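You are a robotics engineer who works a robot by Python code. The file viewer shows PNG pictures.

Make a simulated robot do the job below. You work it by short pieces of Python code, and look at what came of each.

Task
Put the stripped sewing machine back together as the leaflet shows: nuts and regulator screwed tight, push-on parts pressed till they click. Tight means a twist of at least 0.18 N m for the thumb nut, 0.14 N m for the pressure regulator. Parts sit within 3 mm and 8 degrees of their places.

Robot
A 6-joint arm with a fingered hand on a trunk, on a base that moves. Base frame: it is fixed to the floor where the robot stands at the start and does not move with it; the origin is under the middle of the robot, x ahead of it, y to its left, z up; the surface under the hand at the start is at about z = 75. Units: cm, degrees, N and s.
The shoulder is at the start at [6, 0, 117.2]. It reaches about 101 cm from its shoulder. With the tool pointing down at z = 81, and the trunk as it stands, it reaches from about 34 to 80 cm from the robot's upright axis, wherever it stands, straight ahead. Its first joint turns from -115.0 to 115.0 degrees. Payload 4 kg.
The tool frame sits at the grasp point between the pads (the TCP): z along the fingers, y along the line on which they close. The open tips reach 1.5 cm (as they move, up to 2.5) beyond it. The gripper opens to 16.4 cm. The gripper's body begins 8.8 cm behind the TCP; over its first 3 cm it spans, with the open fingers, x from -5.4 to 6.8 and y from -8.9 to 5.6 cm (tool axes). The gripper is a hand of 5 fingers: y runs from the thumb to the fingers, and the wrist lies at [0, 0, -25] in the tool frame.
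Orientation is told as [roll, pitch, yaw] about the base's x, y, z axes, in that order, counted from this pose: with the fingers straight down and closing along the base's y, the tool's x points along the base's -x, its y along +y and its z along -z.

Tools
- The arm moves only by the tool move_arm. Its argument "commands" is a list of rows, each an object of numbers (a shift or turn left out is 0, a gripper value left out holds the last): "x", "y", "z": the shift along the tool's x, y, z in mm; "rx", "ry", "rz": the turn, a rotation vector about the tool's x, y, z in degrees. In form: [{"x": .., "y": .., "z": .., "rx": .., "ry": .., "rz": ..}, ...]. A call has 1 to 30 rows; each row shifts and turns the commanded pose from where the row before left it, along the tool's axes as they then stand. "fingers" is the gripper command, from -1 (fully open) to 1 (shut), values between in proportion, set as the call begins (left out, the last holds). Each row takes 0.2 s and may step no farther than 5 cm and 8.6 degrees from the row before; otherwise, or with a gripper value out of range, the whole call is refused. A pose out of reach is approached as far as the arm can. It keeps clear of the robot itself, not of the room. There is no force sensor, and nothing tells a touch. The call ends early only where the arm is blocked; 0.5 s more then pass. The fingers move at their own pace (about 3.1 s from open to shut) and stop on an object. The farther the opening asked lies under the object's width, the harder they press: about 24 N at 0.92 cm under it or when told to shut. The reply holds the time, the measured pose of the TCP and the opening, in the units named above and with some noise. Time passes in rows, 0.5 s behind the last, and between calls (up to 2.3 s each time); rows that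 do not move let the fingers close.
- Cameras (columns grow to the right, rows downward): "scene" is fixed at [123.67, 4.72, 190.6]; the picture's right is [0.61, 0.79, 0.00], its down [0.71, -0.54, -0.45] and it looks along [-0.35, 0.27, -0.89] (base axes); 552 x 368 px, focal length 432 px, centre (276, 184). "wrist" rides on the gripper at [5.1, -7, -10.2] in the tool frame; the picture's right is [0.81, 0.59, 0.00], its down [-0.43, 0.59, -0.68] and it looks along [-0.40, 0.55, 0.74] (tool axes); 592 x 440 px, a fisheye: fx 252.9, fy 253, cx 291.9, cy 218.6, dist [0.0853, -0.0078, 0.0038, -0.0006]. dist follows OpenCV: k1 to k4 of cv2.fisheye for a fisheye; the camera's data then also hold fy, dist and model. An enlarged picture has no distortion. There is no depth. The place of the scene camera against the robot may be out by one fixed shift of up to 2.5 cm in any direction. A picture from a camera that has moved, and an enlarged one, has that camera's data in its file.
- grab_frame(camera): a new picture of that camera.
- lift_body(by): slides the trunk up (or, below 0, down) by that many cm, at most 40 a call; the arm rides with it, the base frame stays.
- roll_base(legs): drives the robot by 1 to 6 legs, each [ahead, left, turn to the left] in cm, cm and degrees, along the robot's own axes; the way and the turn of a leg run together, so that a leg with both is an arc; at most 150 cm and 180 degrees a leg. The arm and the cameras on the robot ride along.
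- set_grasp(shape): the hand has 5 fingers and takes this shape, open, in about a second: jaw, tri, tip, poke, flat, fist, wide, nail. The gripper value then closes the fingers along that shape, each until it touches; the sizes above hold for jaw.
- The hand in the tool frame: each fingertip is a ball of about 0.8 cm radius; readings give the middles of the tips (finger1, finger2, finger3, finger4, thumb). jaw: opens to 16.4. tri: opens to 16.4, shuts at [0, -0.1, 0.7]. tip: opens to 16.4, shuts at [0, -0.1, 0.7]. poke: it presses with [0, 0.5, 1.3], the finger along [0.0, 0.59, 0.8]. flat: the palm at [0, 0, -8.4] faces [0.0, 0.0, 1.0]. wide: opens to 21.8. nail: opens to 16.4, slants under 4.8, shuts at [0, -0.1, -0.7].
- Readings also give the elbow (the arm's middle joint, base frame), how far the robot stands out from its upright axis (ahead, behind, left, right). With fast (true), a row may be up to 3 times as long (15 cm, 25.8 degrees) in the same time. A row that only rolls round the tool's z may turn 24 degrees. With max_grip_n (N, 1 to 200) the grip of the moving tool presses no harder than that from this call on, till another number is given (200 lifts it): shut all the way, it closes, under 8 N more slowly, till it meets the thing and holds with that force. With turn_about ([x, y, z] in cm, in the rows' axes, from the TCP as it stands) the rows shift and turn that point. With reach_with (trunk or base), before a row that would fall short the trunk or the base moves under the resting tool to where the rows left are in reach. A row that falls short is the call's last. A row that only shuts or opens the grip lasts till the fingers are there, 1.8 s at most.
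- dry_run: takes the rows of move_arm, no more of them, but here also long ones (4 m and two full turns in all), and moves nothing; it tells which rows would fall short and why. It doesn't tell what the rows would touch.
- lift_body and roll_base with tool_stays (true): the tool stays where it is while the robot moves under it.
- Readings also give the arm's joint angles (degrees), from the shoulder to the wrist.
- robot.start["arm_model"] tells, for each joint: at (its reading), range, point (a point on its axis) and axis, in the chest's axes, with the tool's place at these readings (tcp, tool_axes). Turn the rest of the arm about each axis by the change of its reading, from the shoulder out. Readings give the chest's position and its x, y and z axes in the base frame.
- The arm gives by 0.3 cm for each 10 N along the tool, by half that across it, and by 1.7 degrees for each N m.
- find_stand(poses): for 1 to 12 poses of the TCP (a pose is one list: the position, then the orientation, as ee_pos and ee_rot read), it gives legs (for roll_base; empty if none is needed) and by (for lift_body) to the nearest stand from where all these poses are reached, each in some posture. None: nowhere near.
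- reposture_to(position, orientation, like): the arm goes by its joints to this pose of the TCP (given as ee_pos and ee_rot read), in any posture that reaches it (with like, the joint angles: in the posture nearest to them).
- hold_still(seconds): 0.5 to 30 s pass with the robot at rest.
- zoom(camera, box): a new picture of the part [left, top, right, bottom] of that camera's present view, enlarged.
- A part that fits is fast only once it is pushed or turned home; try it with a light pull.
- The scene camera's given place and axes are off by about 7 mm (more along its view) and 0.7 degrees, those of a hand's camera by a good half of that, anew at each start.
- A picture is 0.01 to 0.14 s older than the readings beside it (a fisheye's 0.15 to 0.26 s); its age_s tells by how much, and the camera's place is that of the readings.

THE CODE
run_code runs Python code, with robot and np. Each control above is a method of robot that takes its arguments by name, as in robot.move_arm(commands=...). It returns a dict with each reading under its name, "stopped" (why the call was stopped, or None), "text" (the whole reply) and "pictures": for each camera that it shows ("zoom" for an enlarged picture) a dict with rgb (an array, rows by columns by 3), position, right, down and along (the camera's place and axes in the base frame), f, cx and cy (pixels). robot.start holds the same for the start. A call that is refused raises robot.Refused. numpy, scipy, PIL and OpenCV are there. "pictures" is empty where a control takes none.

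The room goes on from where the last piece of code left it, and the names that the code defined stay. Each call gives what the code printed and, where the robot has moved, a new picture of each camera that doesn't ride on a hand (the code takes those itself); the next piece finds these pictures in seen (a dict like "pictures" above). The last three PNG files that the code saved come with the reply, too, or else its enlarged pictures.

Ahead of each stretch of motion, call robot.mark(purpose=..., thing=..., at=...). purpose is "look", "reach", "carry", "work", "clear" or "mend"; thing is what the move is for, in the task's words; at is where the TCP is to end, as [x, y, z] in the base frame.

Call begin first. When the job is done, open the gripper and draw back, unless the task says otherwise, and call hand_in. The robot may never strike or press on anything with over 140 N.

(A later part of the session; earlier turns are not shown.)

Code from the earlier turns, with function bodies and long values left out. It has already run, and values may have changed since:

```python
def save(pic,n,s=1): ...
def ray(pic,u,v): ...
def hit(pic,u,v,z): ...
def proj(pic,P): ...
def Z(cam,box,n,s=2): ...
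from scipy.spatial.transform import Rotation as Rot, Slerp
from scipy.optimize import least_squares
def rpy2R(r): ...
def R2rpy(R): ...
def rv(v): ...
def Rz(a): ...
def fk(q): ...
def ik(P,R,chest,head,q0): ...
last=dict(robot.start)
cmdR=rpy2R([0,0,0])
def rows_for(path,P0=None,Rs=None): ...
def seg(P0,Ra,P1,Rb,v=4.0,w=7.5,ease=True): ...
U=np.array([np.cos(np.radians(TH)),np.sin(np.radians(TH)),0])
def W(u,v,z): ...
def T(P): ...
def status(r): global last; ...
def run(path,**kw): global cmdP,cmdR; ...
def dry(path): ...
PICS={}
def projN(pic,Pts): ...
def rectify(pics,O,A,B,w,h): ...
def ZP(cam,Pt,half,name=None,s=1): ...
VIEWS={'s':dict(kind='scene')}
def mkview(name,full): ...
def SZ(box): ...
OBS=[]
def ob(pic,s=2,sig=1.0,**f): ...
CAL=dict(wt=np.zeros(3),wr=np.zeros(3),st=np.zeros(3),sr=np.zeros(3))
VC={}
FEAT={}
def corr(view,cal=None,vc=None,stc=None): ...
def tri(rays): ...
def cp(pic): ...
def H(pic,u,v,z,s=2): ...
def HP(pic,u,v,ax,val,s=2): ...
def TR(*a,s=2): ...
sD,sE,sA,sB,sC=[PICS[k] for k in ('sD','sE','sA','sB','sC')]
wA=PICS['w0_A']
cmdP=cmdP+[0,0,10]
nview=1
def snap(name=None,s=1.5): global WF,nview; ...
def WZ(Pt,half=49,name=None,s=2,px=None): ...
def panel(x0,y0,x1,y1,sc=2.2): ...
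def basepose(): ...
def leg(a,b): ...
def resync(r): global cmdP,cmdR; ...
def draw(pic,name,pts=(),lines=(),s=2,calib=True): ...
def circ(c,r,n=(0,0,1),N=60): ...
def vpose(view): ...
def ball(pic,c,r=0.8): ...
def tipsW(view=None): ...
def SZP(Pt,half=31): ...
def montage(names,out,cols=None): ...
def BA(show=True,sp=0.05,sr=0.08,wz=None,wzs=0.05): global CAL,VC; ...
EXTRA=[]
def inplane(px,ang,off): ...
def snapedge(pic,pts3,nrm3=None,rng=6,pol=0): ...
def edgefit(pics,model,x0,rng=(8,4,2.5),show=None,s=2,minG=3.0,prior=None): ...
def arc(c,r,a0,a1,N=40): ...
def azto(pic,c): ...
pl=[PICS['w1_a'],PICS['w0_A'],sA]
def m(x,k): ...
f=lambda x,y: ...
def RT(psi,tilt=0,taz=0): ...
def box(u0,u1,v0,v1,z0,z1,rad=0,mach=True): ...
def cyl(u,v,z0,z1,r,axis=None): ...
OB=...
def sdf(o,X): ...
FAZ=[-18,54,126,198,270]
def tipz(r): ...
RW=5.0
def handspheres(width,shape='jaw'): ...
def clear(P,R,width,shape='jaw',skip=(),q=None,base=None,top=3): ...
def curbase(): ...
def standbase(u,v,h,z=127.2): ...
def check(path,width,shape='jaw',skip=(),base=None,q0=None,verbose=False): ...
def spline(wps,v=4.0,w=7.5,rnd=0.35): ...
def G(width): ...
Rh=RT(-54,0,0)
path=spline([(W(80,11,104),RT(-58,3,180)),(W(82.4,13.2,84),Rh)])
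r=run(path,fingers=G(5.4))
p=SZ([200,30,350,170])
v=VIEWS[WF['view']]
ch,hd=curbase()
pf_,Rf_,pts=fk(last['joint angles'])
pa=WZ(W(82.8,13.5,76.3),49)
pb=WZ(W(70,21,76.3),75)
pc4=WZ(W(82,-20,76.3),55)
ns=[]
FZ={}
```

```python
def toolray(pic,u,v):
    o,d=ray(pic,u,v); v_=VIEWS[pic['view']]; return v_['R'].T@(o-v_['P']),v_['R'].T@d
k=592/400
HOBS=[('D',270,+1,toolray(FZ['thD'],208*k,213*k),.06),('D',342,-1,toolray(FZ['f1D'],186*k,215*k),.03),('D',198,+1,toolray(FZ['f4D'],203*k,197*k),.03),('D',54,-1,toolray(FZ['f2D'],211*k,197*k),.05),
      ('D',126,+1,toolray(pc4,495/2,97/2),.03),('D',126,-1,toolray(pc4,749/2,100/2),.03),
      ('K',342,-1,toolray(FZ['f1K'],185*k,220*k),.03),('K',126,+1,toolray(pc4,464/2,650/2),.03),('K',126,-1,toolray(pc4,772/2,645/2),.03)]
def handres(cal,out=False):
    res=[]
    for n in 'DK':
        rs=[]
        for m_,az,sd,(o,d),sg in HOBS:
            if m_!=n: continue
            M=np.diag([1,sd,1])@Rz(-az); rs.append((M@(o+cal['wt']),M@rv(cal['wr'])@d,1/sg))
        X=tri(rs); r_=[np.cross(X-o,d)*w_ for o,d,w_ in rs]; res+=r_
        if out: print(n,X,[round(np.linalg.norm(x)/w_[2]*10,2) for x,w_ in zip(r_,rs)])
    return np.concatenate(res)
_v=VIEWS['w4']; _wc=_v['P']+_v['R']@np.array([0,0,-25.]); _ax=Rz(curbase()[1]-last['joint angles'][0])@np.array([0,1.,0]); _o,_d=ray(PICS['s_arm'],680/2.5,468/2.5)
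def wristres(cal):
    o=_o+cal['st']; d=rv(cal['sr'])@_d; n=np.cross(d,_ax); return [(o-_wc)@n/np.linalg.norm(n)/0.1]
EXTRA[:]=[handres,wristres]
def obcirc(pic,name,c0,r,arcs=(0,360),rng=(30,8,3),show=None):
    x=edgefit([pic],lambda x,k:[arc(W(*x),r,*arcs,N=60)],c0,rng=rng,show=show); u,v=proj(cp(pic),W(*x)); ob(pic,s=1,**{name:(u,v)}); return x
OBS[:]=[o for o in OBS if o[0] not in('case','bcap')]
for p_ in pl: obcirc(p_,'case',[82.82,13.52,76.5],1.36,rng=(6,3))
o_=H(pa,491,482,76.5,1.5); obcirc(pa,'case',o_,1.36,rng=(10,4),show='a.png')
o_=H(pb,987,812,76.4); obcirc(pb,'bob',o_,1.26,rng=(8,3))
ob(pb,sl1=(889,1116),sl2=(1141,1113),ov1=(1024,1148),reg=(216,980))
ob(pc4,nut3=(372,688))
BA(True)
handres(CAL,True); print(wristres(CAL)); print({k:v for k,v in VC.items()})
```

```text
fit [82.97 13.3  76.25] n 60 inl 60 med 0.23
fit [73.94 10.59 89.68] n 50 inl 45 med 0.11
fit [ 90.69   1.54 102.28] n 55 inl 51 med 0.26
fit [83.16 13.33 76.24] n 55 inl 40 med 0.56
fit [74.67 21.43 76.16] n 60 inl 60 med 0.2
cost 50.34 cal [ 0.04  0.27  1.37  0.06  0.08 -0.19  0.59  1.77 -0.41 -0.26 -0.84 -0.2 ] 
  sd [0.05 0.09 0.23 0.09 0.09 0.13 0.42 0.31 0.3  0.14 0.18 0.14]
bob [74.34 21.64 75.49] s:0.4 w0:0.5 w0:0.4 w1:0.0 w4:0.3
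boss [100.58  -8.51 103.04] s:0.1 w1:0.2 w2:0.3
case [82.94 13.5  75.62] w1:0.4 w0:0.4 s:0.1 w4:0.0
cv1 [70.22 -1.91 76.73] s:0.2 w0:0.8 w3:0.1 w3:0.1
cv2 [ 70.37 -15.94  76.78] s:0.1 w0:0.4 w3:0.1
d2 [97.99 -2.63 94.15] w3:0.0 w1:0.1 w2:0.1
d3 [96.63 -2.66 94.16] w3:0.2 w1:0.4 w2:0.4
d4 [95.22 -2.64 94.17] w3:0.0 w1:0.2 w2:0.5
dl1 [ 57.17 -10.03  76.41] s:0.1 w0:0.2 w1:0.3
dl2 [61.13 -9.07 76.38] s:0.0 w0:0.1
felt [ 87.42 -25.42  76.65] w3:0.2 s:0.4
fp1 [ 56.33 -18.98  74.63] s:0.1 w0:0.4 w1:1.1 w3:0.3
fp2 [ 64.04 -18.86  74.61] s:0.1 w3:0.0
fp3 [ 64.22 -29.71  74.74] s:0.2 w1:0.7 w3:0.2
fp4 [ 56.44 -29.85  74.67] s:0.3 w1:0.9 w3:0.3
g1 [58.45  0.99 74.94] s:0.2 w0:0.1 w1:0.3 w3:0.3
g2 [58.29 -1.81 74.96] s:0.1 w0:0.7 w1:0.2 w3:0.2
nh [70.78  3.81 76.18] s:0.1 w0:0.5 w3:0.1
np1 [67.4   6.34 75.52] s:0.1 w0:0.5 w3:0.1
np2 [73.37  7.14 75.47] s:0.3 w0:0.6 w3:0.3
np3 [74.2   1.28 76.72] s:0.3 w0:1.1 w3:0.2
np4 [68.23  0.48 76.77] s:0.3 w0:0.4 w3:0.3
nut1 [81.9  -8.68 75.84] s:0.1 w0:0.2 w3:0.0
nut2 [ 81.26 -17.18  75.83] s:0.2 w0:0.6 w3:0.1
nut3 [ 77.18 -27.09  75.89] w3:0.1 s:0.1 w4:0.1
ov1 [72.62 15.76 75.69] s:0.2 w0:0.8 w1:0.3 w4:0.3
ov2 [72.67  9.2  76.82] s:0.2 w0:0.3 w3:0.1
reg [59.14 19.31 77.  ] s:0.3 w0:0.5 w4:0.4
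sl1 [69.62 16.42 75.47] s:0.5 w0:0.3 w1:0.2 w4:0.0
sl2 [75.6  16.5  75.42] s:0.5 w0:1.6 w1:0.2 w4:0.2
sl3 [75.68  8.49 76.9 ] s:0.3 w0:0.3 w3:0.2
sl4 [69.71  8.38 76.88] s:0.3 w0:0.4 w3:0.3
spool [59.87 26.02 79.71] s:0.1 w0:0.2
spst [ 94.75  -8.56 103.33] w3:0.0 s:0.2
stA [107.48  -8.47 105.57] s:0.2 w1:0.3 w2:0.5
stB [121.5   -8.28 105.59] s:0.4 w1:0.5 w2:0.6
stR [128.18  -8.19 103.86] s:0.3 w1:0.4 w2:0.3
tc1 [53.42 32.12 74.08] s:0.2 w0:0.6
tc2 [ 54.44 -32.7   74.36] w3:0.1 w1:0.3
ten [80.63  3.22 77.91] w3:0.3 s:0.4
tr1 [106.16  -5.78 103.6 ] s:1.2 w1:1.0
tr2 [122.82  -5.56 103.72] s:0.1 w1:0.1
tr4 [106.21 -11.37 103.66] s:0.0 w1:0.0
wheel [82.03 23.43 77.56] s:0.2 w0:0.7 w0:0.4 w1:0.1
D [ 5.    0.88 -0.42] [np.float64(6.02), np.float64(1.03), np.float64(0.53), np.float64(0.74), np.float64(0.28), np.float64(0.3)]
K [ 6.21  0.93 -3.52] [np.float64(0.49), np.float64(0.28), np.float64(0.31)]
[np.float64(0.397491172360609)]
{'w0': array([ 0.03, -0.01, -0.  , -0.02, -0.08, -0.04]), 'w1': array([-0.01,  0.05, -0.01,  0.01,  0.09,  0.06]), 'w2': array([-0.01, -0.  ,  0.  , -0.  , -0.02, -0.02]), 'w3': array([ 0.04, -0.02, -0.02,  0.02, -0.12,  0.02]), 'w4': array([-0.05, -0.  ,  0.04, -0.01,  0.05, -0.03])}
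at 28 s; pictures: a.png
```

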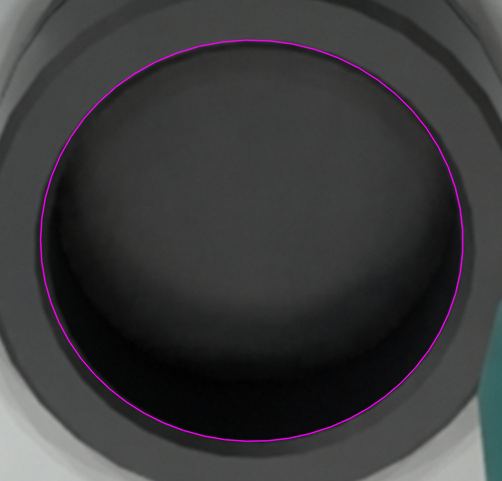

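```python
HOBS[:]=HOBS[1:]
LEVEL=[['tc1','tc2'],['nut1','nut2','nut3'],['stA','stB'],['fp1','fp2','fp3','fp4'],['cv1','cv2'],['g1','g2']]
def BA(show=True,sp=0.06,sr=0.1,wz=None,wzs=0.05):
    global CAL,VC
    names=sorted({o[0] for o in OBS if len({p[1] for p in OBS if p[0]==o[0]})>1})
    obs=[o for o in OBS if o[0] in names]; vs=sorted({o[1] for o in obs if o[1]!='s'})
    ni=np.array([names.index(o[0]) for o in obs]); allv=vs+['s']; vi=np.array([allv.index(o[1]) for o in obs])
    O=np.array([o[2] for o in obs]); D=np.array([o[3] for o in obs]); SG=np.array([o[4] for o in obs])
    def unpack(x): return dict(wt=x[0:3],wr=x[3:6],st=x[6:9],sr=x[9:12]),{v:x[12+6*i:18+6*i] for i,v in enumerate(vs)}
    def f(x,out=False):
        cal,vc=unpack(x); cc=[corr(v,cal,vc) for v in allv]
        o=O+np.array([c[0] for c in cc])[vi]; d=np.einsum('nij,nj->ni',np.array([c[1] for c in cc])[vi],D)
        M=np.eye(3)-d[:,:,None]*d[:,None,:]; wt=np.ones(len(o))
        for _ in range(2):
            A=np.zeros((len(names),3,3)); b=np.zeros((len(names),3)); Mw=M*wt[:,None,None]
            np.add.at(A,ni,Mw); np.add.at(b,ni,np.einsum('nij,nj->ni',Mw,o)); X=np.linalg.solve(A,b[...,None])[...,0]
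            q=X[ni]-o; L=np.linalg.norm(q,axis=1); sg=np.hypot(SG*L,.012); wt=1/sg**2
        e=np.cross(q,d)
        if out: return X,10*np.linalg.norm(e,axis=1)
        pri=[x[0:3]/.7,x[3:6]/.4,x[6:9]/2,x[9:12]/.7]+[np.r_[vc[v][:3]/VIEWS[v].get('sp',sp),vc[v][3:]/VIEWS[v].get('sr',sr)] for v in vs]
        if wz is not None: pri.append([(x[2]-wz)/wzs])
        pri+= [g(cal) for g in EXTRA]
        for L_ in LEVEL:
            z=np.array([X[names.index(n),2] for n in L_ if n in names]); pri.append((z-z.mean())/.04)
        return np.concatenate([(e/sg[:,None]).ravel()]+pri)
    x0=np.r_[CAL['wt'],CAL['wr'],CAL['st'],CAL['sr'],np.concatenate([VC.get(v,np.zeros(6)) for v in vs])]
    s=least_squares(f,x0,loss='soft_l1',f_scale=2.0); CAL,vc=unpack(s.x); VC.update(vc); X,e=f(s.x,True); FEAT.update(dict(zip(names,X)))
    sd=np.sqrt(np.diag(np.linalg.inv(s.jac.T@s.jac)))
    print('cost',round(s.cost,2),'cal',np.concatenate(list(CAL.values())),'\n  sd',sd[:12]); 
    if show:
        for k,n in enumerate(names):
            if show is True or n in show: print(n,T(X[k]),' '.join('%s:%.1f'%(obs[i][1],e[i]) for i in np.where(ni==k)[0]))
for wz in (0,.5,1,None):
    BA(['tc1','tc2','case'],wz=wz); handres(CAL,True); print(wristres(CAL))
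print(VC)
```

```text
cost 34.58 cal [-0.09  0.41  0.05  0.15  0.24 -0.25  1.09  1.36  0.53 -0.07 -0.6  -0.14] 
  sd [0.05 0.09 0.06 0.09 0.09 0.13 0.34 0.28 0.3  0.11 0.16 0.15]
case [82.87 13.43 76.81] w1:0.1 w0:0.7 s:0.1 w4:0.0
tc1 [53.32 32.04 75.45] s:0.1 w0:0.2
tc2 [ 54.4  -32.86  75.44] w3:0.1 w1:0.3
D [ 4.99  0.86 -1.81] [np.float64(0.05), np.float64(0.23), np.float64(0.21), np.float64(0.24), np.float64(0.1)]
K [ 6.08  0.91 -4.92] [np.float64(0.55), np.float64(0.3), np.float64(0.33)]
[np.float64(-3.746055818492092)]
cost 27.28 cal [-0.05  0.37  0.53  0.14  0.21 -0.23  1.1   1.37  0.12 -0.08 -0.61 -0.16] 
  sd [0.05 0.09 0.05 0.09 0.09 0.13 0.33 0.27 0.29 0.11 0.16 0.15]
case [82.9  13.45 76.33] w1:0.1 w0:0.5 s:0.1 w4:0.0
tc1 [53.34 32.07 74.97] s:0.1 w0:0.2
tc2 [ 54.4  -32.86  74.97] w3:0.1 w1:0.3
D [ 5.02  0.86 -1.28] [np.float64(0.04), np.float64(0.22), np.float64(0.2), np.float64(0.24), np.float64(0.1)]
K [ 6.11  0.92 -4.41] [np.float64(0.56), np.float64(0.31), np.float64(0.33)]
[np.float64(-1.759776504151317)]
cost 23.05 cal [-0.    0.31  1.01  0.13  0.18 -0.24  1.04  1.46 -0.22 -0.1  -0.66 -0.14] 
  sd [0.05 0.08 0.05 0.08 0.09 0.13 0.33 0.26 0.28 0.11 0.15 0.14]
case [82.92 13.51 75.88] w1:0.2 w0:0.4 s:0.1 w4:0.0
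tc1 [53.36 32.1  74.51] s:0.1 w0:0.2
tc2 [ 54.43 -32.84  74.51] w3:0.1 w1:0.3
D [ 5.07  0.87 -0.74] [np.float64(0.04), np.float64(0.23), np.float64(0.2), np.float64(0.23), np.float64(0.1)]
K [ 6.17  0.93 -3.89] [np.float64(0.53), np.float64(0.28), np.float64(0.33)]
[np.float64(-0.2772433565854983)]
cost 22.49 cal [ 0.02  0.27  1.25  0.11  0.16 -0.25  1.    1.52 -0.38 -0.11 -0.69 -0.12] 
  sd [0.05 0.09 0.23 0.09 0.09 0.13 0.33 0.27 0.32 0.11 0.16 0.14]
case [82.93 13.54 75.66] w1:0.2 w0:0.3 s:0.1 w4:0.0
tc1 [53.36 32.12 74.28] s:0.1 w0:0.2
tc2 [ 54.45 -32.83  74.29] w3:0.1 w1:0.3
D [ 5.09  0.87 -0.46] [np.float64(0.05), np.float64(0.24), np.float64(0.21), np.float64(0.21), np.float64(0.1)]
K [ 6.2   0.93 -3.62] [np.float64(0.51), np.float64(0.25), np.float64(0.33)]
[np.float64(0.37774028513106306)]
{'w0': array([ 0.03, -0.  ,  0.  ,  0.  , -0.11, -0.05]), 'w1': array([-0.01,  0.05, -0.01,  0.03,  0.1 ,  0.04]), 'w2': array([-0.01, -0.  ,  0.  ,  0.  , -0.02, -0.03]), 'w3': array([ 0.05, -0.05, -0.02,  0.  , -0.1 ,  0.05]), 'w4': array([-0.07,  0.02,  0.03,  0.04,  0.09, -0.02])}
at 28 s; pictures: none, as the robot has not moved
```

```python
BA(False,wz=1.0,wzs=.15)
tp=tipsW(); p=WZ(None,95,px=(290,205)); draw(p,'a.png',lines=[ball(p,t) for t in tp]+[arc(FEAT['case'],1.36,0,360),arc(FEAT['case']-[0,0,1.3],1.75,0,360)],s=2)
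print(T(FEAT['case']),T(FEAT['tc1']),T(vpose('w4')[0]))
```

```text
cost 22.9 cal [ 0.    0.3   1.08  0.12  0.18 -0.24  1.03  1.48 -0.27 -0.1  -0.67 -0.14] 
  sd [0.05 0.08 0.13 0.08 0.09 0.13 0.33 0.26 0.29 0.11 0.15 0.14]
[82.92 13.51 75.82] [53.36 32.11 74.45] [82.7  13.03 83.79]
at 28 s; pictures: a.png
```

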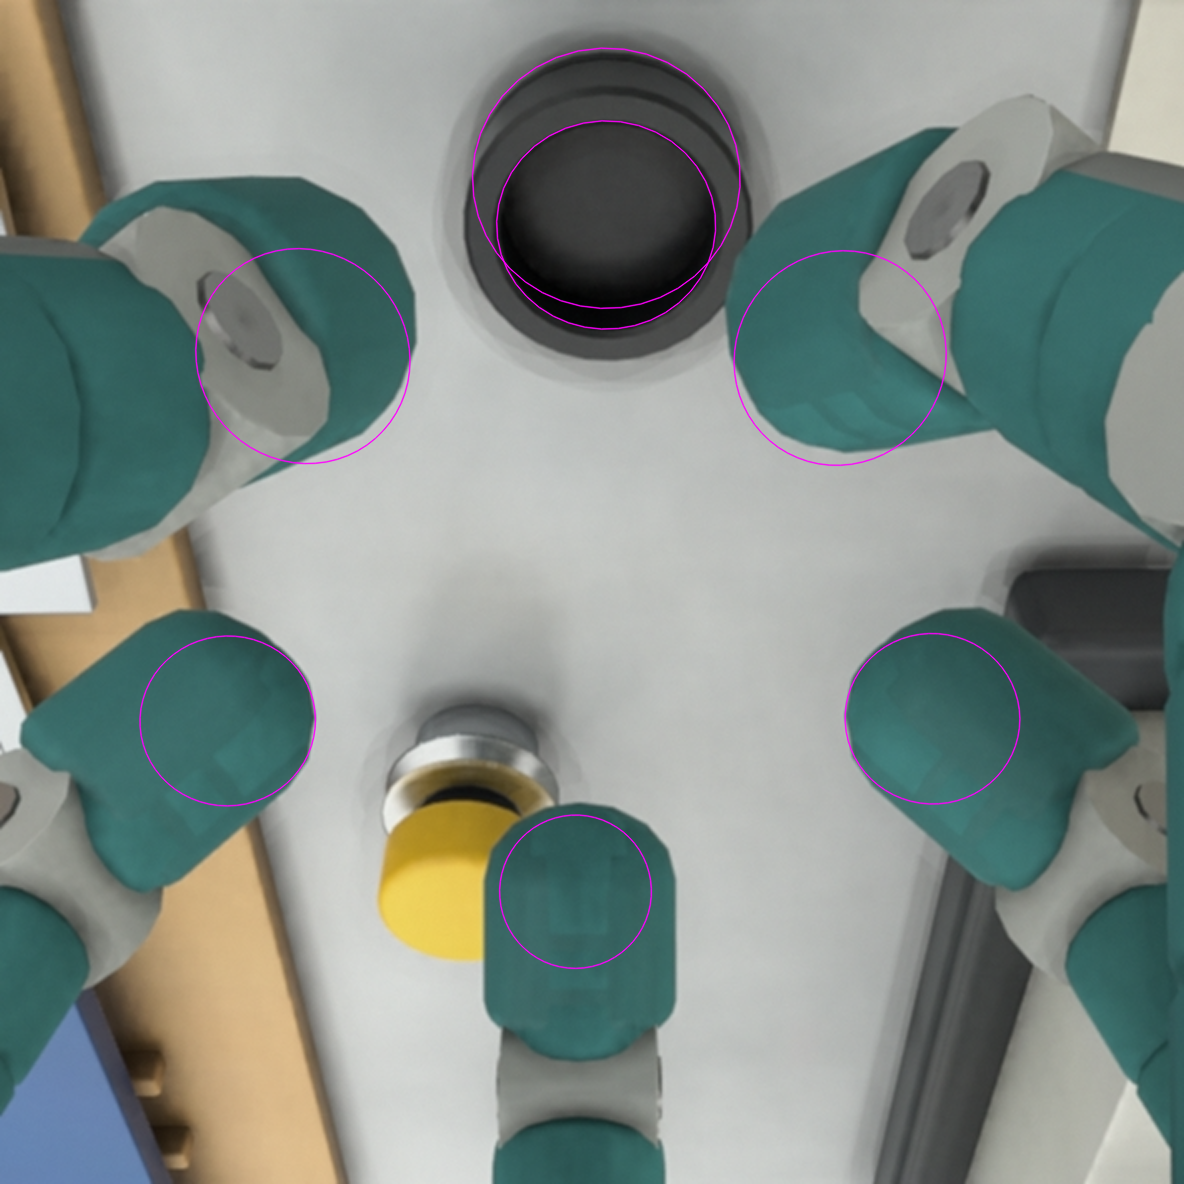

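```python
BA(['case','stR','spst','tc1','bob'],wz=0.9,wzs=.08)
def shiftOB(names,d):
    for n in names: o=OB[n]; OB[n]=(o[0],o[1]+d)+o[2:]
dM=FEAT['stR']-W(127.6,-8,105.0); dP=FEAT['case']-W(82.82,13.52,76.55); print(T(dM),T(dP))
shiftOB([n for n in OB if n.startswith('p_') or n=='table'],dP); shiftOB([n for n in OB if not(n.startswith('p_') or n=='table')],dM-0.15*U)
def handspheres(width,shape='jaw'):
    S_=[]; r=width/2+.8
    for i,a in enumerate(FAZ):
        e=np.array([np.cos(np.radians(a)),np.sin(np.radians(a))])
        if shape!='jaw' and i in (0,3): J=[(4.5,-9),(7.9,-5.4),(10.2,-2.9),(11.7,-.95)]
        else: J=[(4.5,-9),(np.interp(r,[.8,3.5,6,9],[5.0,6.15,7,7.3]),np.interp(r,[.8,3.5,9],[-3.8,-4.0,-4.9])),(np.interp(r,[.8,3.5,6,9],[2.8,5.05,6.9,8.5]),np.interp(r,[.8,3.5,6,9],[-.6,-.9,-1.4,-1.7])),(r,.7)]
        for k in range(3):
            for t in np.linspace(0,1,5)[:-1]:
                p=np.array(J[k])*(1-t)+np.array(J[k+1])*t; S_.append((*(e*p[0]),p[1],1.05 if k<2 else .9,'f%d'%(i+1)))
        S_.append((*(e*J[3][0]),J[3][1],.8,'tip%d'%(i+1)))
    for a in range(0,360,18):
        e=np.array([np.cos(np.radians(a)),np.sin(np.radians(a))]); S_.append((*(e*3.5),-10.3,1.9,'palm')); S_.append((*(e*2.4),-12.6,2.0,'palm'))
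    for z in (-15,-17): S_.append((0,0,z,3.1,'flange'))
    S_.append((0,0,-20.5,3.8,'wrist')); S_.append((0,0,-25,RW,'wrist'))
    S_.append((5.3,-7.2,-10.6,2.2,'cam'))
    for t in (.2,.5): S_.append((2+3.3*t,-2.8-4.4*t,-14.5+3*t,1.2,'cam'))
    return np.array([s[:4] for s in S_]),[s[4] for s in S_]
RW=4.5; RF=4.3
def sync(view=None):
    global cmdP
    v=view or WF['view']; P_=vpose(v)[0]; P_=P_ if v in VC else (P_+VIEWS[v]['read'][0])/2
    d=P_-VIEWS[v]['cmd'][0]; cmdP=cmdP+d; print('sync',T(d))
sync()
c=FEAT['case']; Pg=c+[0,0,.15+.7]
path=spline([(Pg+[0,0,2.5],cmdR),(Pg,cmdR)],v=2.5); check(path,5.4,skip=['p_case'])
r=run(path)
w=snap(); p=WZ(None,70,px=(290,205)); draw(p,'a.png',lines=[arc(FEAT['case'],1.36,0,360)]+[ball(p,t) for t in tipsW()],s=1.5)
```

```text
cost 23.51 cal [-0.01  0.32  0.94  0.13  0.19 -0.24  1.05  1.44 -0.18 -0.1  -0.65 -0.15] 
  sd [0.05 0.08 0.08 0.09 0.09 0.13 0.33 0.26 0.28 0.11 0.15 0.14]
bob [74.29 21.66 75.85] s:0.4 w0:0.5 w0:0.3 w1:0.1 w4:0.2
case [82.92 13.5  75.95] w1:0.2 w0:0.4 s:0.1 w4:0.0
spst [ 94.81  -8.69 103.6 ] w3:0.1 s:0.4
stR [128.31  -8.28 104.09] s:0.1 w1:0.3 w2:0.3
tc1 [53.36 32.1  74.58] s:0.1 w0:0.2
[ 0.71 -0.28 -0.91] [ 0.1  -0.02 -0.6 ]
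sync [ 0.3  -0.16 -0.21]
ikerr 0.00 q end [ 12.  59.   0. 118.  -2.   3. -46.] j6 [3. 7.] maxstep 4.0 [(0.7, 'table', 'tip1'), (1.5, 'p_sl', 'f4'), (1.6, 'p_rack', 'f4'), (1.7, 'p_wheel', 'f5')]
t 29.5 stop None T [82.76 13.66 77.67] err(uvz) [-0.16  0.17  0.87] rot [-1.1, 0.2, -122.5] rerr [ 0.76  0.82 -0.1 ] w 5.46 q [12.5, 58.0, 0.0, 118.3, -6.6, 4.5, -40.9]
at 29 s; pictures: scene, a.png
```

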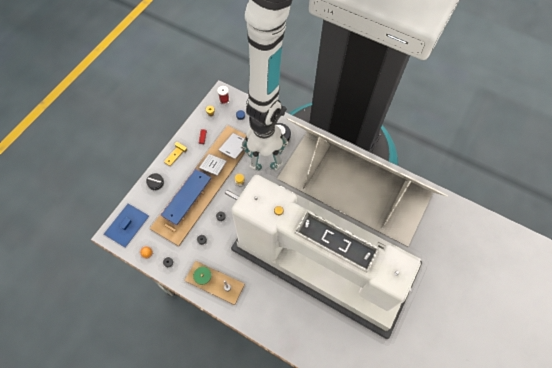

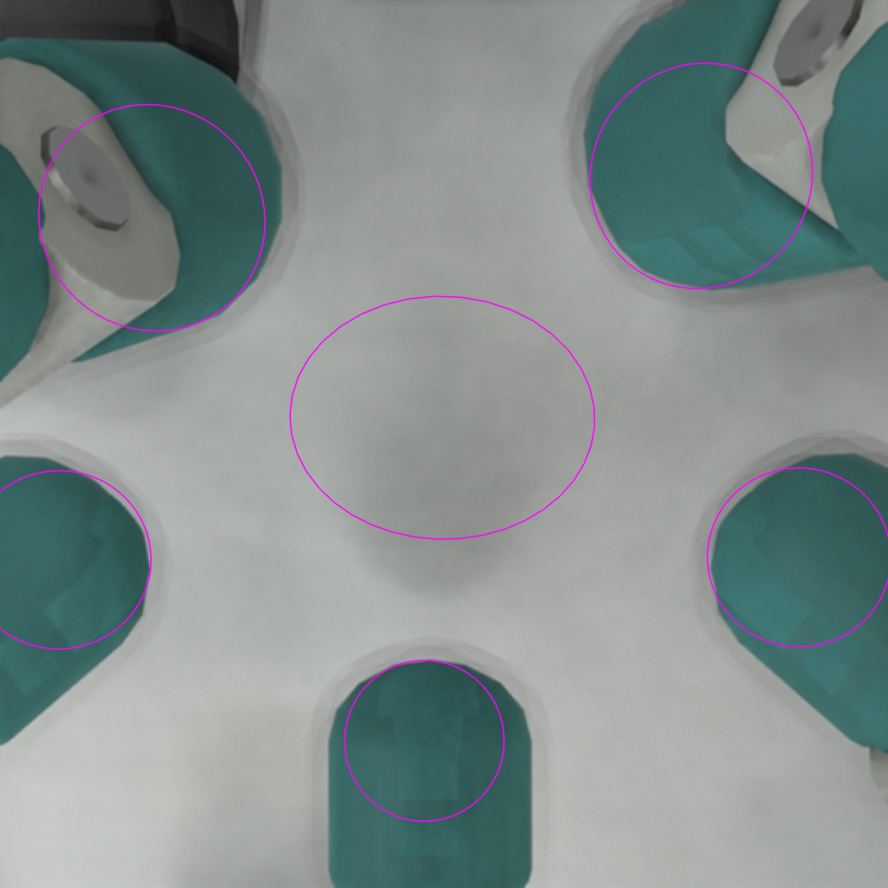

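```python
print(last['text'])
draw(WF,'a.png',list(FEAT),s=2)
p=SZP(W(82.9,15,77),22); draw(p,'b.png',['case','wheel','bob'],s=2)
```

```text
time: 29.5
ee_pos: [71.92, 43.17, 77.67]
ee_rot: [-1.1, 0.2, -122.5]
width: 5.46
shape: jaw
fingertips: [[3.28, -1.11, 0.72], [2.11, 2.7, 0.7], [-2.09, 2.76, 0.69], [-3.28, -1.12, 0.73], [-0.03, -3.29, 0.42]]
joint angles: [12.5, 58.0, 0.0, 118.3, -6.6, 4.5, -40.9]
elbow: [71.13, 49.54, 142.81]
joints allow a turn about the tool's z of: [230.0, -130.0]
trunk travel left (down, up): [-80.1, 18.9]
robot x, y, heading: [63.54, 85.78, -67.7]
stands out: [50.7, 34.8, 30.8, 30.8]
chest position: [63.5, 86.33, 127.36]
chest axes: [[0.381, -0.9246, -0.0002], [0.9246, 0.381, -0.0007], [0.0007, 0.0001, 1.0]]
at 29 s; pictures: a.png, b.png
```

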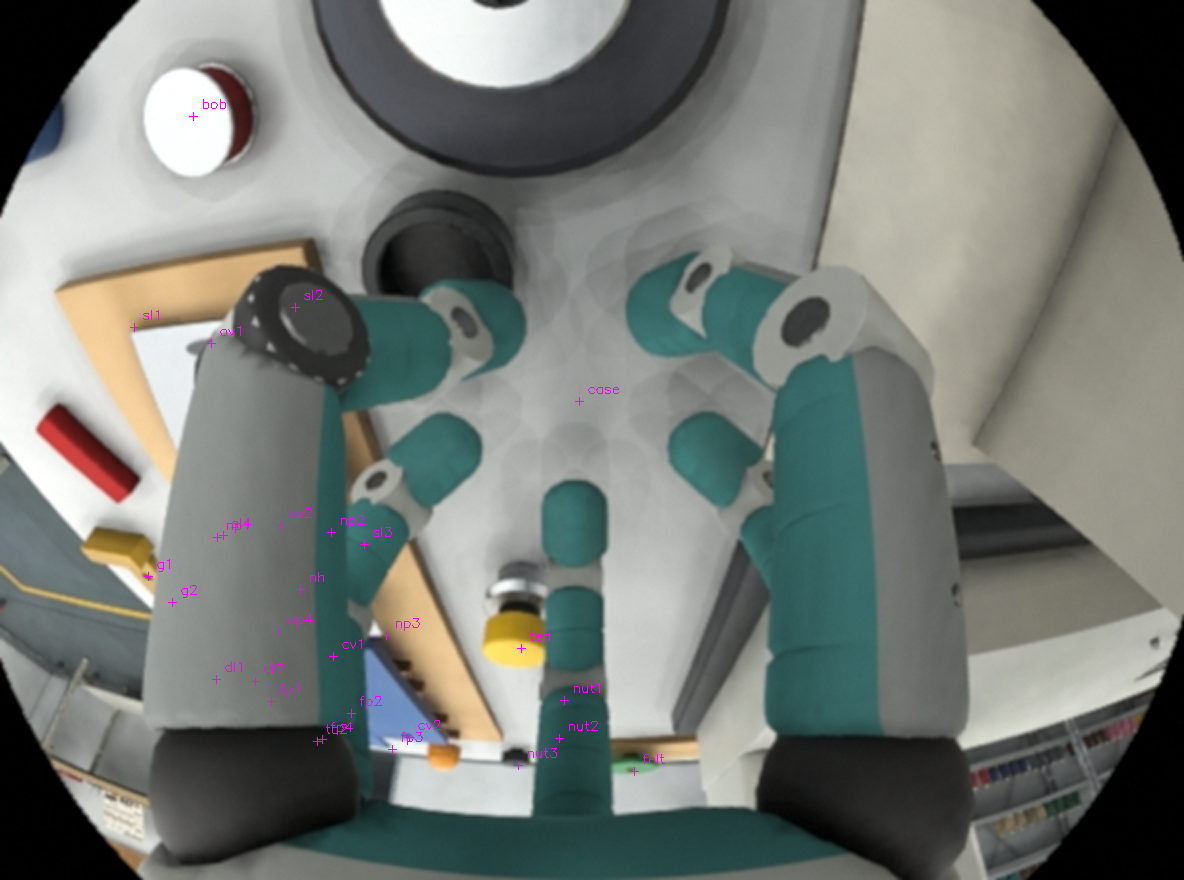

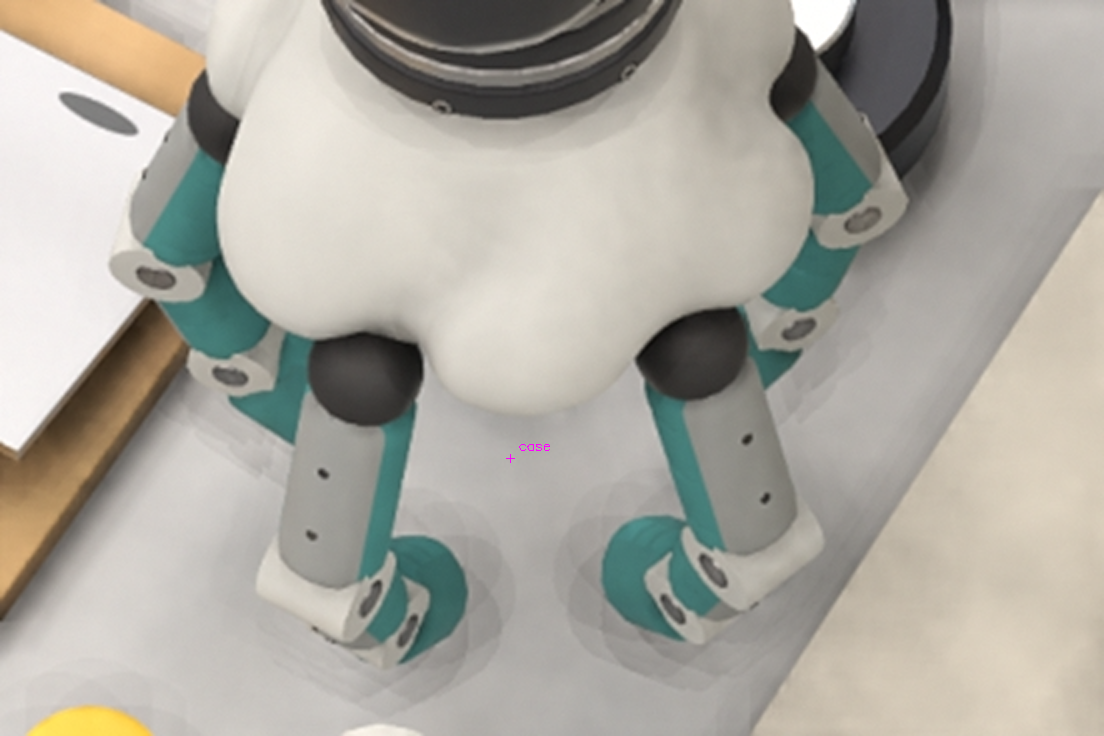

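```python
print([T(p) for p,_ in path])
c2=H(WF,437,270,75.95); print(c2)
robot.mark(purpose='mend',thing='bobbin case',at=list(map(float,W(c2[0],c2[1],79.3))))
path=spline([(cmdP+[0,0,2.8],cmdR)],v=1.5); r=run(path); print(r['fingertips'])
w=snap(); draw(WF,'a.png',['bob','wheel','ten','sl1','ov1','case'],s=1.5)
p=WZ(W(*c2),60,'b.png',1.5)
```

```text
[array([82.75, 13.16, 82.63]), array([82.87, 13.39, 80.31]), array([82.92, 13.5 , 77.97]), array([82.92, 13.5 , 76.8 ])]
[79.64 17.35 75.95]
t 30.4 stop None T [82.82 13.54 79.74] err(uvz) [-0.1   0.05  0.14] rot [-0.3, -0.1, -122.4] rerr [ 0.08  0.31 -0.  ] w 5.34 q [12.6, 54.1, 0.0, 121.1, -1.4, 4.8, -46.4]
[[3.28, -1.11, 0.72], [2.11, 2.7, 0.7], [-2.09, 2.76, 0.69], [-3.28, -1.12, 0.73], [0.0, -3.52, 0.66]]
at 30 s; pictures: scene, a.png, b.png
```

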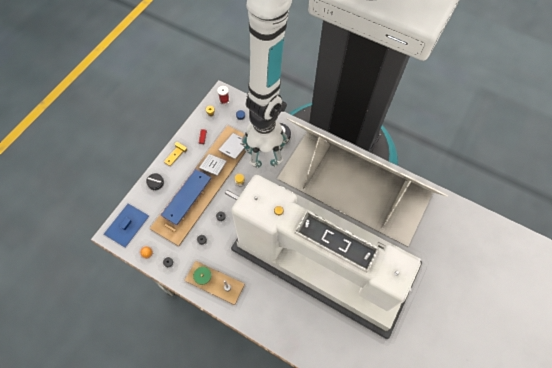

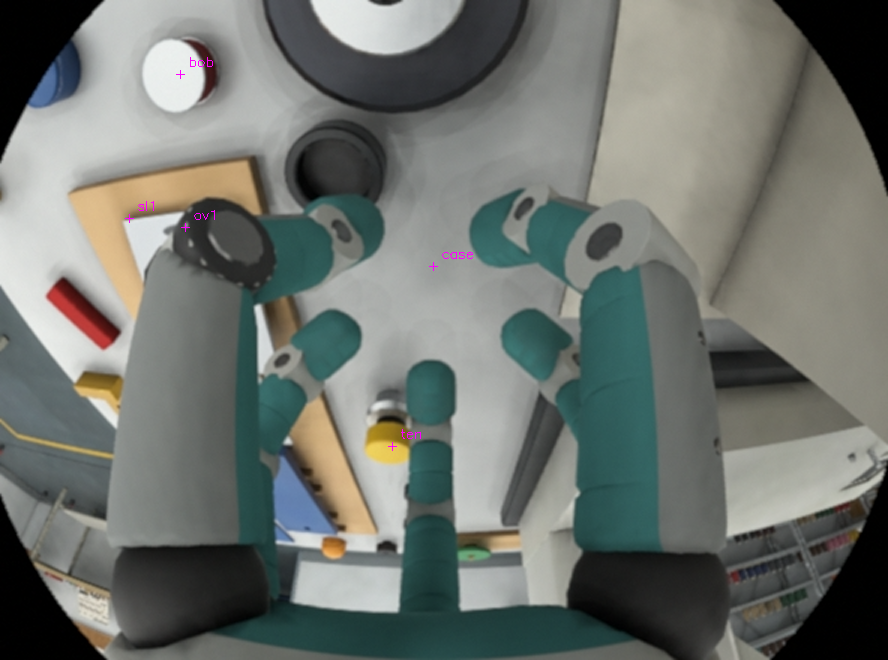

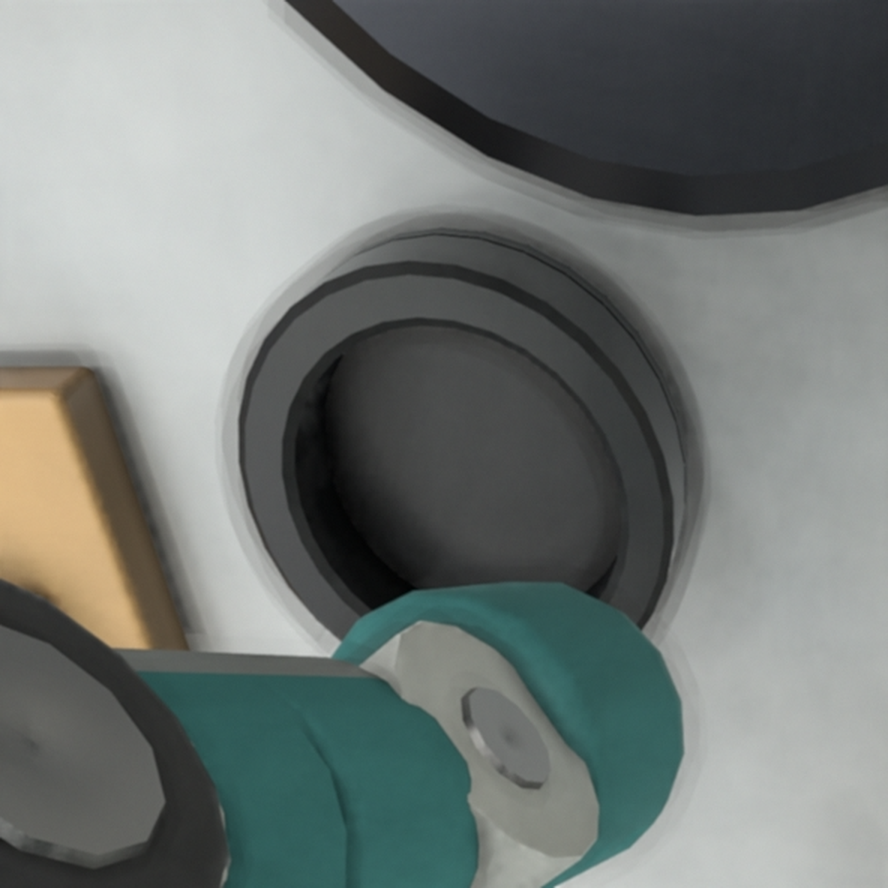

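```python
p6=p
x=edgefit([p6],lambda x,k:[arc(W(*x),1.36,-20,200,60)],list(H(p6,452,478,75.95,1.5)),rng=(10,4),prior=lambda x:[(x[2]-75.95)*300],show='a.png')
u_,v_=proj(cp(p6),W(*x)); ob(p6,s=1,case2=(u_,v_))
for vn in ('w5','w6'):
    f_=PICS[vn+'_full']; obcirc(f_,'bob',list(T(FEAT['bob'])),1.26,rng=(3,2))
pz=WZ(FEAT['sl1'],60); draw(pz,'b.png',list(FEAT),s=1.5)
P5,R5=vpose('w5'); print('thumb at contact',T(P5+R5@np.array([-0.03,-3.29,.42])),T(VIEWS['w5']['read'][0]+VIEWS['w5']['read'][1]@np.array([-0.03,-3.29,.42])))
pz2=WZ(FEAT['wheel']-[0,0,1.5],110,'c.png',1.5)
```

```text
fit [79.33 17.43 75.95] n 48 inl 26 med 0.88
fit [74.1  21.52 75.91] n 60 inl 60 med 0.22
fit [74.09 21.66 76.07] n 57 inl 57 med 0.13
thumb at contact [80.86 16.22 77.08] [80.8  16.32 77.31]
at 30 s; pictures: a.png, b.png, c.png
```

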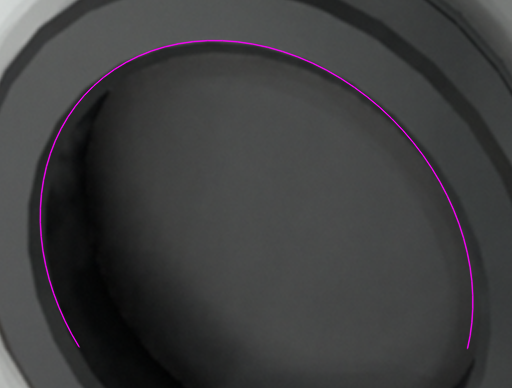

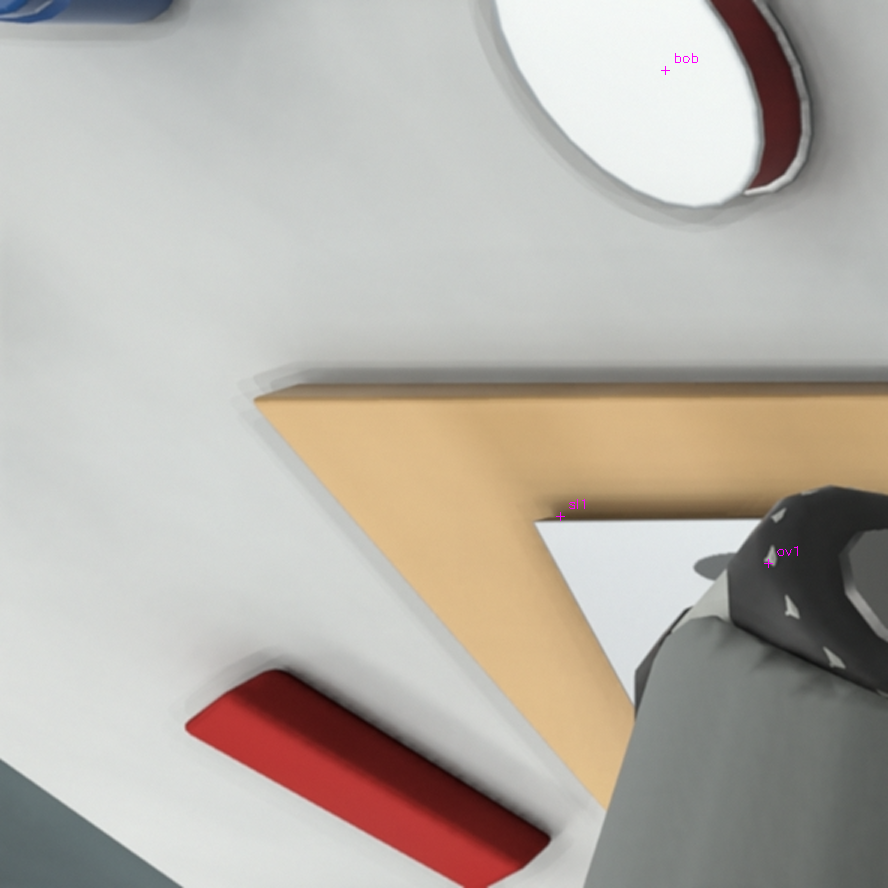

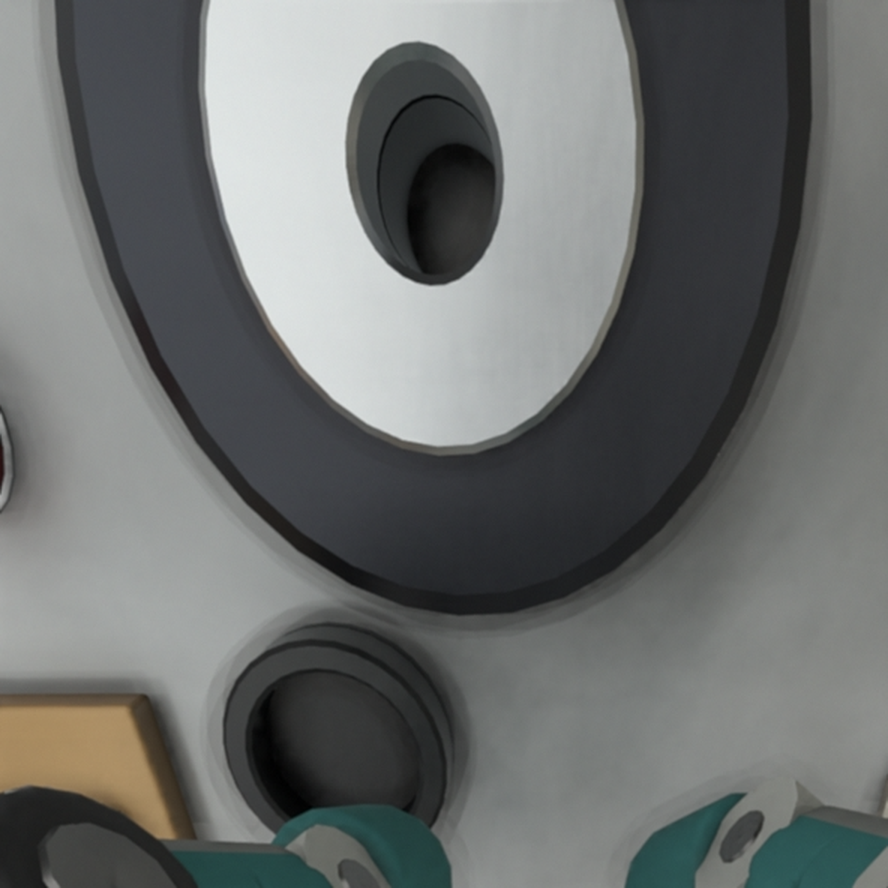

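```python
g=robot.grab_frame(camera='wrist'); print(g.keys()); print(g['text'][:200])
for vn,v in VIEWS.items():
    if 'read' in v: print(vn,T(v['P']-v['read'][0]),np.degrees(Rot.from_matrix(v['R']@v['read'][1].T).as_rotvec()),'| vs cmd',T(v['P']-v['cmd'][0]),np.degrees(Rot.from_matrix(v['R']@v['cmd'][1].T).as_rotvec()))
ob(pz,s=1.5,sl1=(534,521))
x=edgefit([pz2],lambda x,k:[arc(W(*x[:3]),x[3],0,360,60)],list(H(pz2,425,170,77.85,1.5))+[.68],rng=(10,4),prior=lambda x:[(x[2]-77.85)*300]); ob(pz2,s=1,wheel=proj(cp(pz2),W(*x[:3])))
BA(['case','bob','sl1','wheel','tc1'],wz=0.5,wzs=.08); print(VC)
```

```text
dict_keys(['stopped', 'text', 'taken', 'pictures'])
taken
w2 [-0.01 -0.25 -0.02] [-0.05 -0.06 -0.01] | vs cmd [-0.18 -0.08 -0.03] [-0.41 -0.02  0.09]
w3 [ 0.21  0.07 -0.06] [-0.1   0.09 -0.01] | vs cmd [ 0.21  0.07 -0.06] [-0.1   0.09 -0.01]
w4 [ 0.03  0.06 -0.13] [-0.21 -0.01 -0.01] | vs cmd [ 0.36 -0.22 -0.23] [-0.16  0.08 -0.01]
w5 [ 0.05 -0.1  -0.22] [-0.17 -0.15 -0.06] | vs cmd [-0.1   0.07  0.65] [ 0.59  0.67 -0.16]
w6 [ 0.05  0.01 -0.01] [-0.08 -0.17 -0.01] | vs cmd [-0.05  0.06  0.13] [-0.    0.14 -0.01]
fit [81.79 23.49 77.85  0.74] n 61 inl 61 med 0.07
cost 31.64 cal [-0.04  0.37  0.58  0.14  0.15 -0.21  0.95  1.49 -0.08 -0.12 -0.57 -0.17] 
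  sd [0.05 0.08 0.09 0.09 0.09 0.13 0.32 0.27 0.28 0.11 0.15 0.14]
bob [74.21 21.59 76.37] s:0.5 w0:0.5 w0:0.4 w1:0.3 w4:0.4 w5:0.5 w6:0.3
case [82.8  13.47 76.45] w1:0.3 w0:0.4 s:0.1 w4:0.0
sl1 [69.49 16.4  76.38] s:0.5 w0:0.5 w1:0.2 w4:0.4 w6:0.2
tc1 [53.34 32.01 75.13] s:0.0 w0:0.1
wheel [81.89 23.38 78.4 ] s:0.3 w0:0.6 w0:0.6 w1:0.1 w6:0.0
{'w0': array([ 0.01, -0.02,  0.  , -0.05, -0.04, -0.05]), 'w1': array([ 0.02,  0.01, -0.01, -0.  ,  0.08,  0.04]), 'w2': array([-0.01, -0.01,  0.01, -0.01, -0.03, -0.05]), 'w3': array([ 0.05, -0.12, -0.03, -0.04, -0.11,  0.04]), 'w4': array([-0.17,  0.  ,  0.08, -0.01,  0.15, -0.02]), 'w5': array([-0.02,  0.06, -0.01,  0.03,  0.01, -0.02]), 'w6': array([ 0.06,  0.01, -0.06,  0.03, -0.06,  0.02])}
at 30 s; pictures: none, as the robot has not moved
```

```python
def snap(name=None,s=1.5):
    global nview,WF
    nview+=1; vn='w%d'%nview
    WF=robot.grab_frame(camera='wrist')['pictures']['wrist']; WF['view']=vn; mkview(vn,WF); PICS[vn+'_full']=WF
    v=VIEWS[vn]; v['cmd']=(cmdP.copy(),cmdR.copy()); v['read']=(np.array(last['ee_pos']),rpy2R(last['ee_rot'])); v['tips']=np.array(last['fingertips']); setadj(vn)
    if name: save(WF,name,s)
    return WF
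def setadj(vn):
    v=VIEWS[vn]; v['adj']=.5*np.r_[v['read'][0]-v['P'],np.degrees(Rot.from_matrix(v['read'][1]@v['R'].T).as_rotvec())]; VC[vn]=v['adj'].copy()
for vn in ('w2','w3','w4','w5','w6'): setadj(vn)
def BA(show=True,sp=0.06,sr=0.08,wz=0.5,wzs=0.08,fixcal=False,only=None):
    global CAL
    cnt={}
    for o in OBS: cnt.setdefault(o[0],set()).add(o[1])
    names=sorted(n for n in cnt if len(cnt[n])>1)
    obs=[o for o in OBS if o[0] in names]; vs=sorted({o[1] for o in obs if o[1]!='s'})
    ni=np.array([names.index(o[0]) for o in obs]); allv=vs+['s']; vi=np.array([allv.index(o[1]) for o in obs])
    O=np.array([o[2] for o in obs]); D=np.array([o[3] for o in obs]); SG=np.array([o[4] for o in obs])
    RV=np.array([VIEWS[v]['R'] for v in vs]); ADJ=np.array([VIEWS[v].get('adj',np.zeros(6)) for v in vs]); SP=np.array([[VIEWS[v].get('sp',sp)]*3+[VIEWS[v].get('sr',sr)]*3 for v in vs])
    def unpack(x): return dict(wt=x[0:3],wr=x[3:6],st=x[6:9],sr=x[9:12]),x[12:].reshape(-1,6)
    lv=[[names.index(n) for n in L_ if n in names] for L_ in LEVEL]
    def f(x,out=False):
        cal,E=unpack(x); dts=np.r_[RV@cal['wt']+E[:,:3],[cal['st']]]
        Rs=np.r_[Rot.from_rotvec(np.radians(E[:,3:])).as_matrix()@RV@rv(cal['wr'])@RV.transpose(0,2,1),[rv(cal['sr'])]]
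        o=O+dts[vi]; d=np.einsum('nij,nj->ni',Rs[vi],D)
        M=np.eye(3)-d[:,:,None]*d[:,None,:]; wt=np.ones(len(o))
        for _ in range(2):
            A=np.zeros((len(names),3,3)); b=np.zeros((len(names),3)); Mw=M*wt[:,None,None]
            np.add.at(A,ni,Mw); np.add.at(b,ni,np.einsum('nij,nj->ni',Mw,o)); X=np.linalg.solve(A,b[...,None])[...,0]
            q=X[ni]-o; L=np.linalg.norm(q,axis=1); sg=np.hypot(SG*L,.012); wt=1/sg**2
        e=np.cross(q,d)
        if out: return X,10*np.linalg.norm(e,axis=1)
        pri=[x[0:3]/.7,x[3:6]/.4,x[6:9]/2,x[9:12]/.7,((E-ADJ)/SP).ravel()]
        if wz is not None: pri.append([(x[2]-wz)/wzs])
        pri+= [g(cal) for g in EXTRA]
        for L_ in lv:
            if len(L_)>1: z=X[L_,2]; pri.append((z-z.mean())/.04)
        return np.concatenate([(e/sg[:,None]).ravel()]+pri)
    x0=np.r_[CAL['wt'],CAL['wr'],CAL['st'],CAL['sr'],np.concatenate([VC.get(v,np.zeros(6)) for v in vs])]
    s=least_squares(f,x0,loss='soft_l1',f_scale=2.0,max_nfev=25); CAL,E=unpack(s.x); VC.update(dict(zip(vs,E))); X,e=f(s.x,True); FEAT.update(dict(zip(names,X)))
    sd=np.sqrt(np.diag(np.linalg.inv(s.jac.T@s.jac)))
    print('cost',round(s.cost,1),'cal',np.concatenate(list(CAL.values())),'sd wt',sd[:3],'last view',(VC[WF['view']]-VIEWS[WF['view']]['adj'])); 
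    if show:
        for k,n in enumerate(names):
            if show is True or n in show: print(n,T(X[k]),' '.join('%s:%.1f'%(obs[i][1],e[i]) for i in np.where(ni==k)[0][-6:]))
BA(['case','stR','tc1','wheel'])
dM2=FEAT['stR']-(W(127.6,-8,105.0)+dM); dP2=FEAT['case']-(W(82.82,13.52,76.55)+dP); dM=dM+dM2; dP=dP+dP2
shiftOB([n for n in OB if n.startswith('p_') or n=='table'],dP2); shiftOB([n for n in OB if not(n.startswith('p_') or n=='table')],dM2)
zc_=FEAT['case'][2]
x=edgefit([p6],lambda x,k:[arc(W(*x[:3]),x[3],-20,200,60)],list(H(p6,452,478,zc_,1.5))+[1.36],rng=(10,4),prior=lambda x:[(x[2]-zc_)*300]); CASE=W(*x[:3])
print('board',TR((p6,57*4/3,392*4/3),(sA,594,513)),H(p6,88,367,75.15,1.5))
xw=edgefit([PICS['w1_a'],wA,sA],lambda x,k:[arc(FEAT['wheel']*[1,1,0]+[0,0,x[0]],x[1],azto([PICS['w1_a'],wA,sA][k],FEAT['wheel'])+110,azto([PICS['w1_a'],wA,sA][k],FEAT['wheel'])+250),arc(FEAT['wheel']*[1,1,0]+[0,0,75.2],x[1],azto([PICS['w1_a'],wA,sA][k],FEAT['wheel'])-70,azto([PICS['w1_a'],wA,sA][k],FEAT['wheel'])+70)],[77,3.75],show='a.png')
```

```text
cost 32.3 cal [-0.01  0.34  0.58  0.1   0.12 -0.19  0.84  1.46 -0.11 -0.08 -0.58 -0.19] sd wt [0.04 0.08 0.09] last view [ 0.05  0.01 -0.05  0.02 -0.04  0.01]
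case [82.77 13.52 76.5 ] w1:0.3 w0:0.4 s:0.0 w4:0.0
stR [128.01  -8.26 104.57] s:0.1 w1:0.3 w2:0.5
tc1 [53.32 32.07 75.17] s:0.0 w0:0.1
wheel [81.86 23.43 78.45] s:0.3 w0:0.6 w0:0.5 w1:0.1 w6:0.0
fit [79.43 17.39 76.5   1.44] n 60 inl 60 med 0.16
board (array([76.11, 18.13, 76.  ]), array([0.03, 0.63])) [76.01 18.09 75.15]
fit [77.27  3.59] n 237 inl 195 med 0.47
at 30 s; pictures: a.png
```

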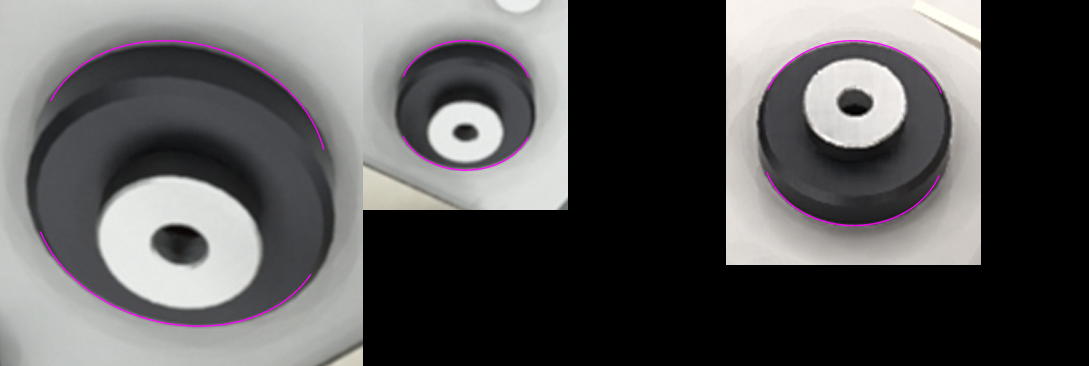

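```python
ZT=75.17
OB['p_case']=cyl(*T(CASE)[:2],ZT,76.5,1.78); OB['p_rack']=box(66.5,76.1,-19.5,18.1,ZT,76.0,mach=False)
wv=T(FEAT['wheel']); OB['p_wheel']=cyl(wv[0],wv[1],ZT,77.15,3.75); OB['p_hub']=cyl(wv[0],wv[1],ZT,78.45,2.0)
def platebox(ns,th):
    p=[FEAT[n] for n in ns]; c=np.mean(p,0); a=(p[1]-p[0]+p[2]-p[3])/2; b=(p[3]-p[0]+p[2]-p[1])/2; n=np.cross(a,b); n/=np.linalg.norm(n); n*=np.sign(n[2])
    ea=a/np.linalg.norm(a); return ('box',c-n*th/2,np.c_[ea,np.cross(n,ea),n],np.array([np.linalg.norm(a)/2,np.linalg.norm(b)/2,th/2]),0)
OB['p_sl']=platebox(['sl1','sl2','sl3','sl4'],.3); OB['p_np']=platebox(['np1','np2','np3','np4'],.3)
res=[]
for psi in range(-100,-50,4):
  R=RT(psi)
  for wd in (4.2,4.6,5.0,5.4):
    Sp,lab=handspheres(wd); Sp=Sp[:65]; X0=Sp[:,:3]@R.T
    for du in np.arange(-.4,1.01,.2):
      for dv in np.arange(-1.2,.21,.2):
        X=CASE+W(du,dv,.85)+X0; d={n:(sdf(OB[n],X)-Sp[:,3]).min() for n in ('p_case','p_rack','p_wheel','p_sl')}
        res.append((round(min(d['p_case'],d['p_rack']+.1,d['p_wheel']+.1,d['p_sl']),2),psi,wd,round(du,1),round(dv,1),np.array(list(d.values()))))
res.sort(key=lambda r:-r[0])
for r_ in res[:6]: print(r_)
```

```text
(np.float64(-0.04), -76, 4.2, np.float64(-0.2), np.float64(-0.4), array([-0.04, -0.11, -0.1 ,  0.19]))
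(np.float64(-0.05), -76, 4.6, np.float64(-0.2), np.float64(-0.6), array([ 0.02, -0.15, -0.04,  0.01]))
(np.float64(-0.05), -76, 5.0, np.float64(-0.2), np.float64(-0.6), array([ 0.22, -0.15, -0.1 , -0.03]))
(np.float64(-0.07), -76, 4.6, np.float64(-0.2), np.float64(-0.4), array([ 0.16, -0.15, -0.17,  0.13]))
(np.float64(-0.07), -76, 5.0, np.float64(0.0), np.float64(-0.8), array([-0.03, -0.15, -0.13, -0.07]))
(np.float64(-0.08), -80, 4.6, np.float64(-0.4), np.float64(-0.6), array([-0.08, -0.15, -0.12,  0.12]))
at 30 s; pictures: none, as the robot has not moved
```

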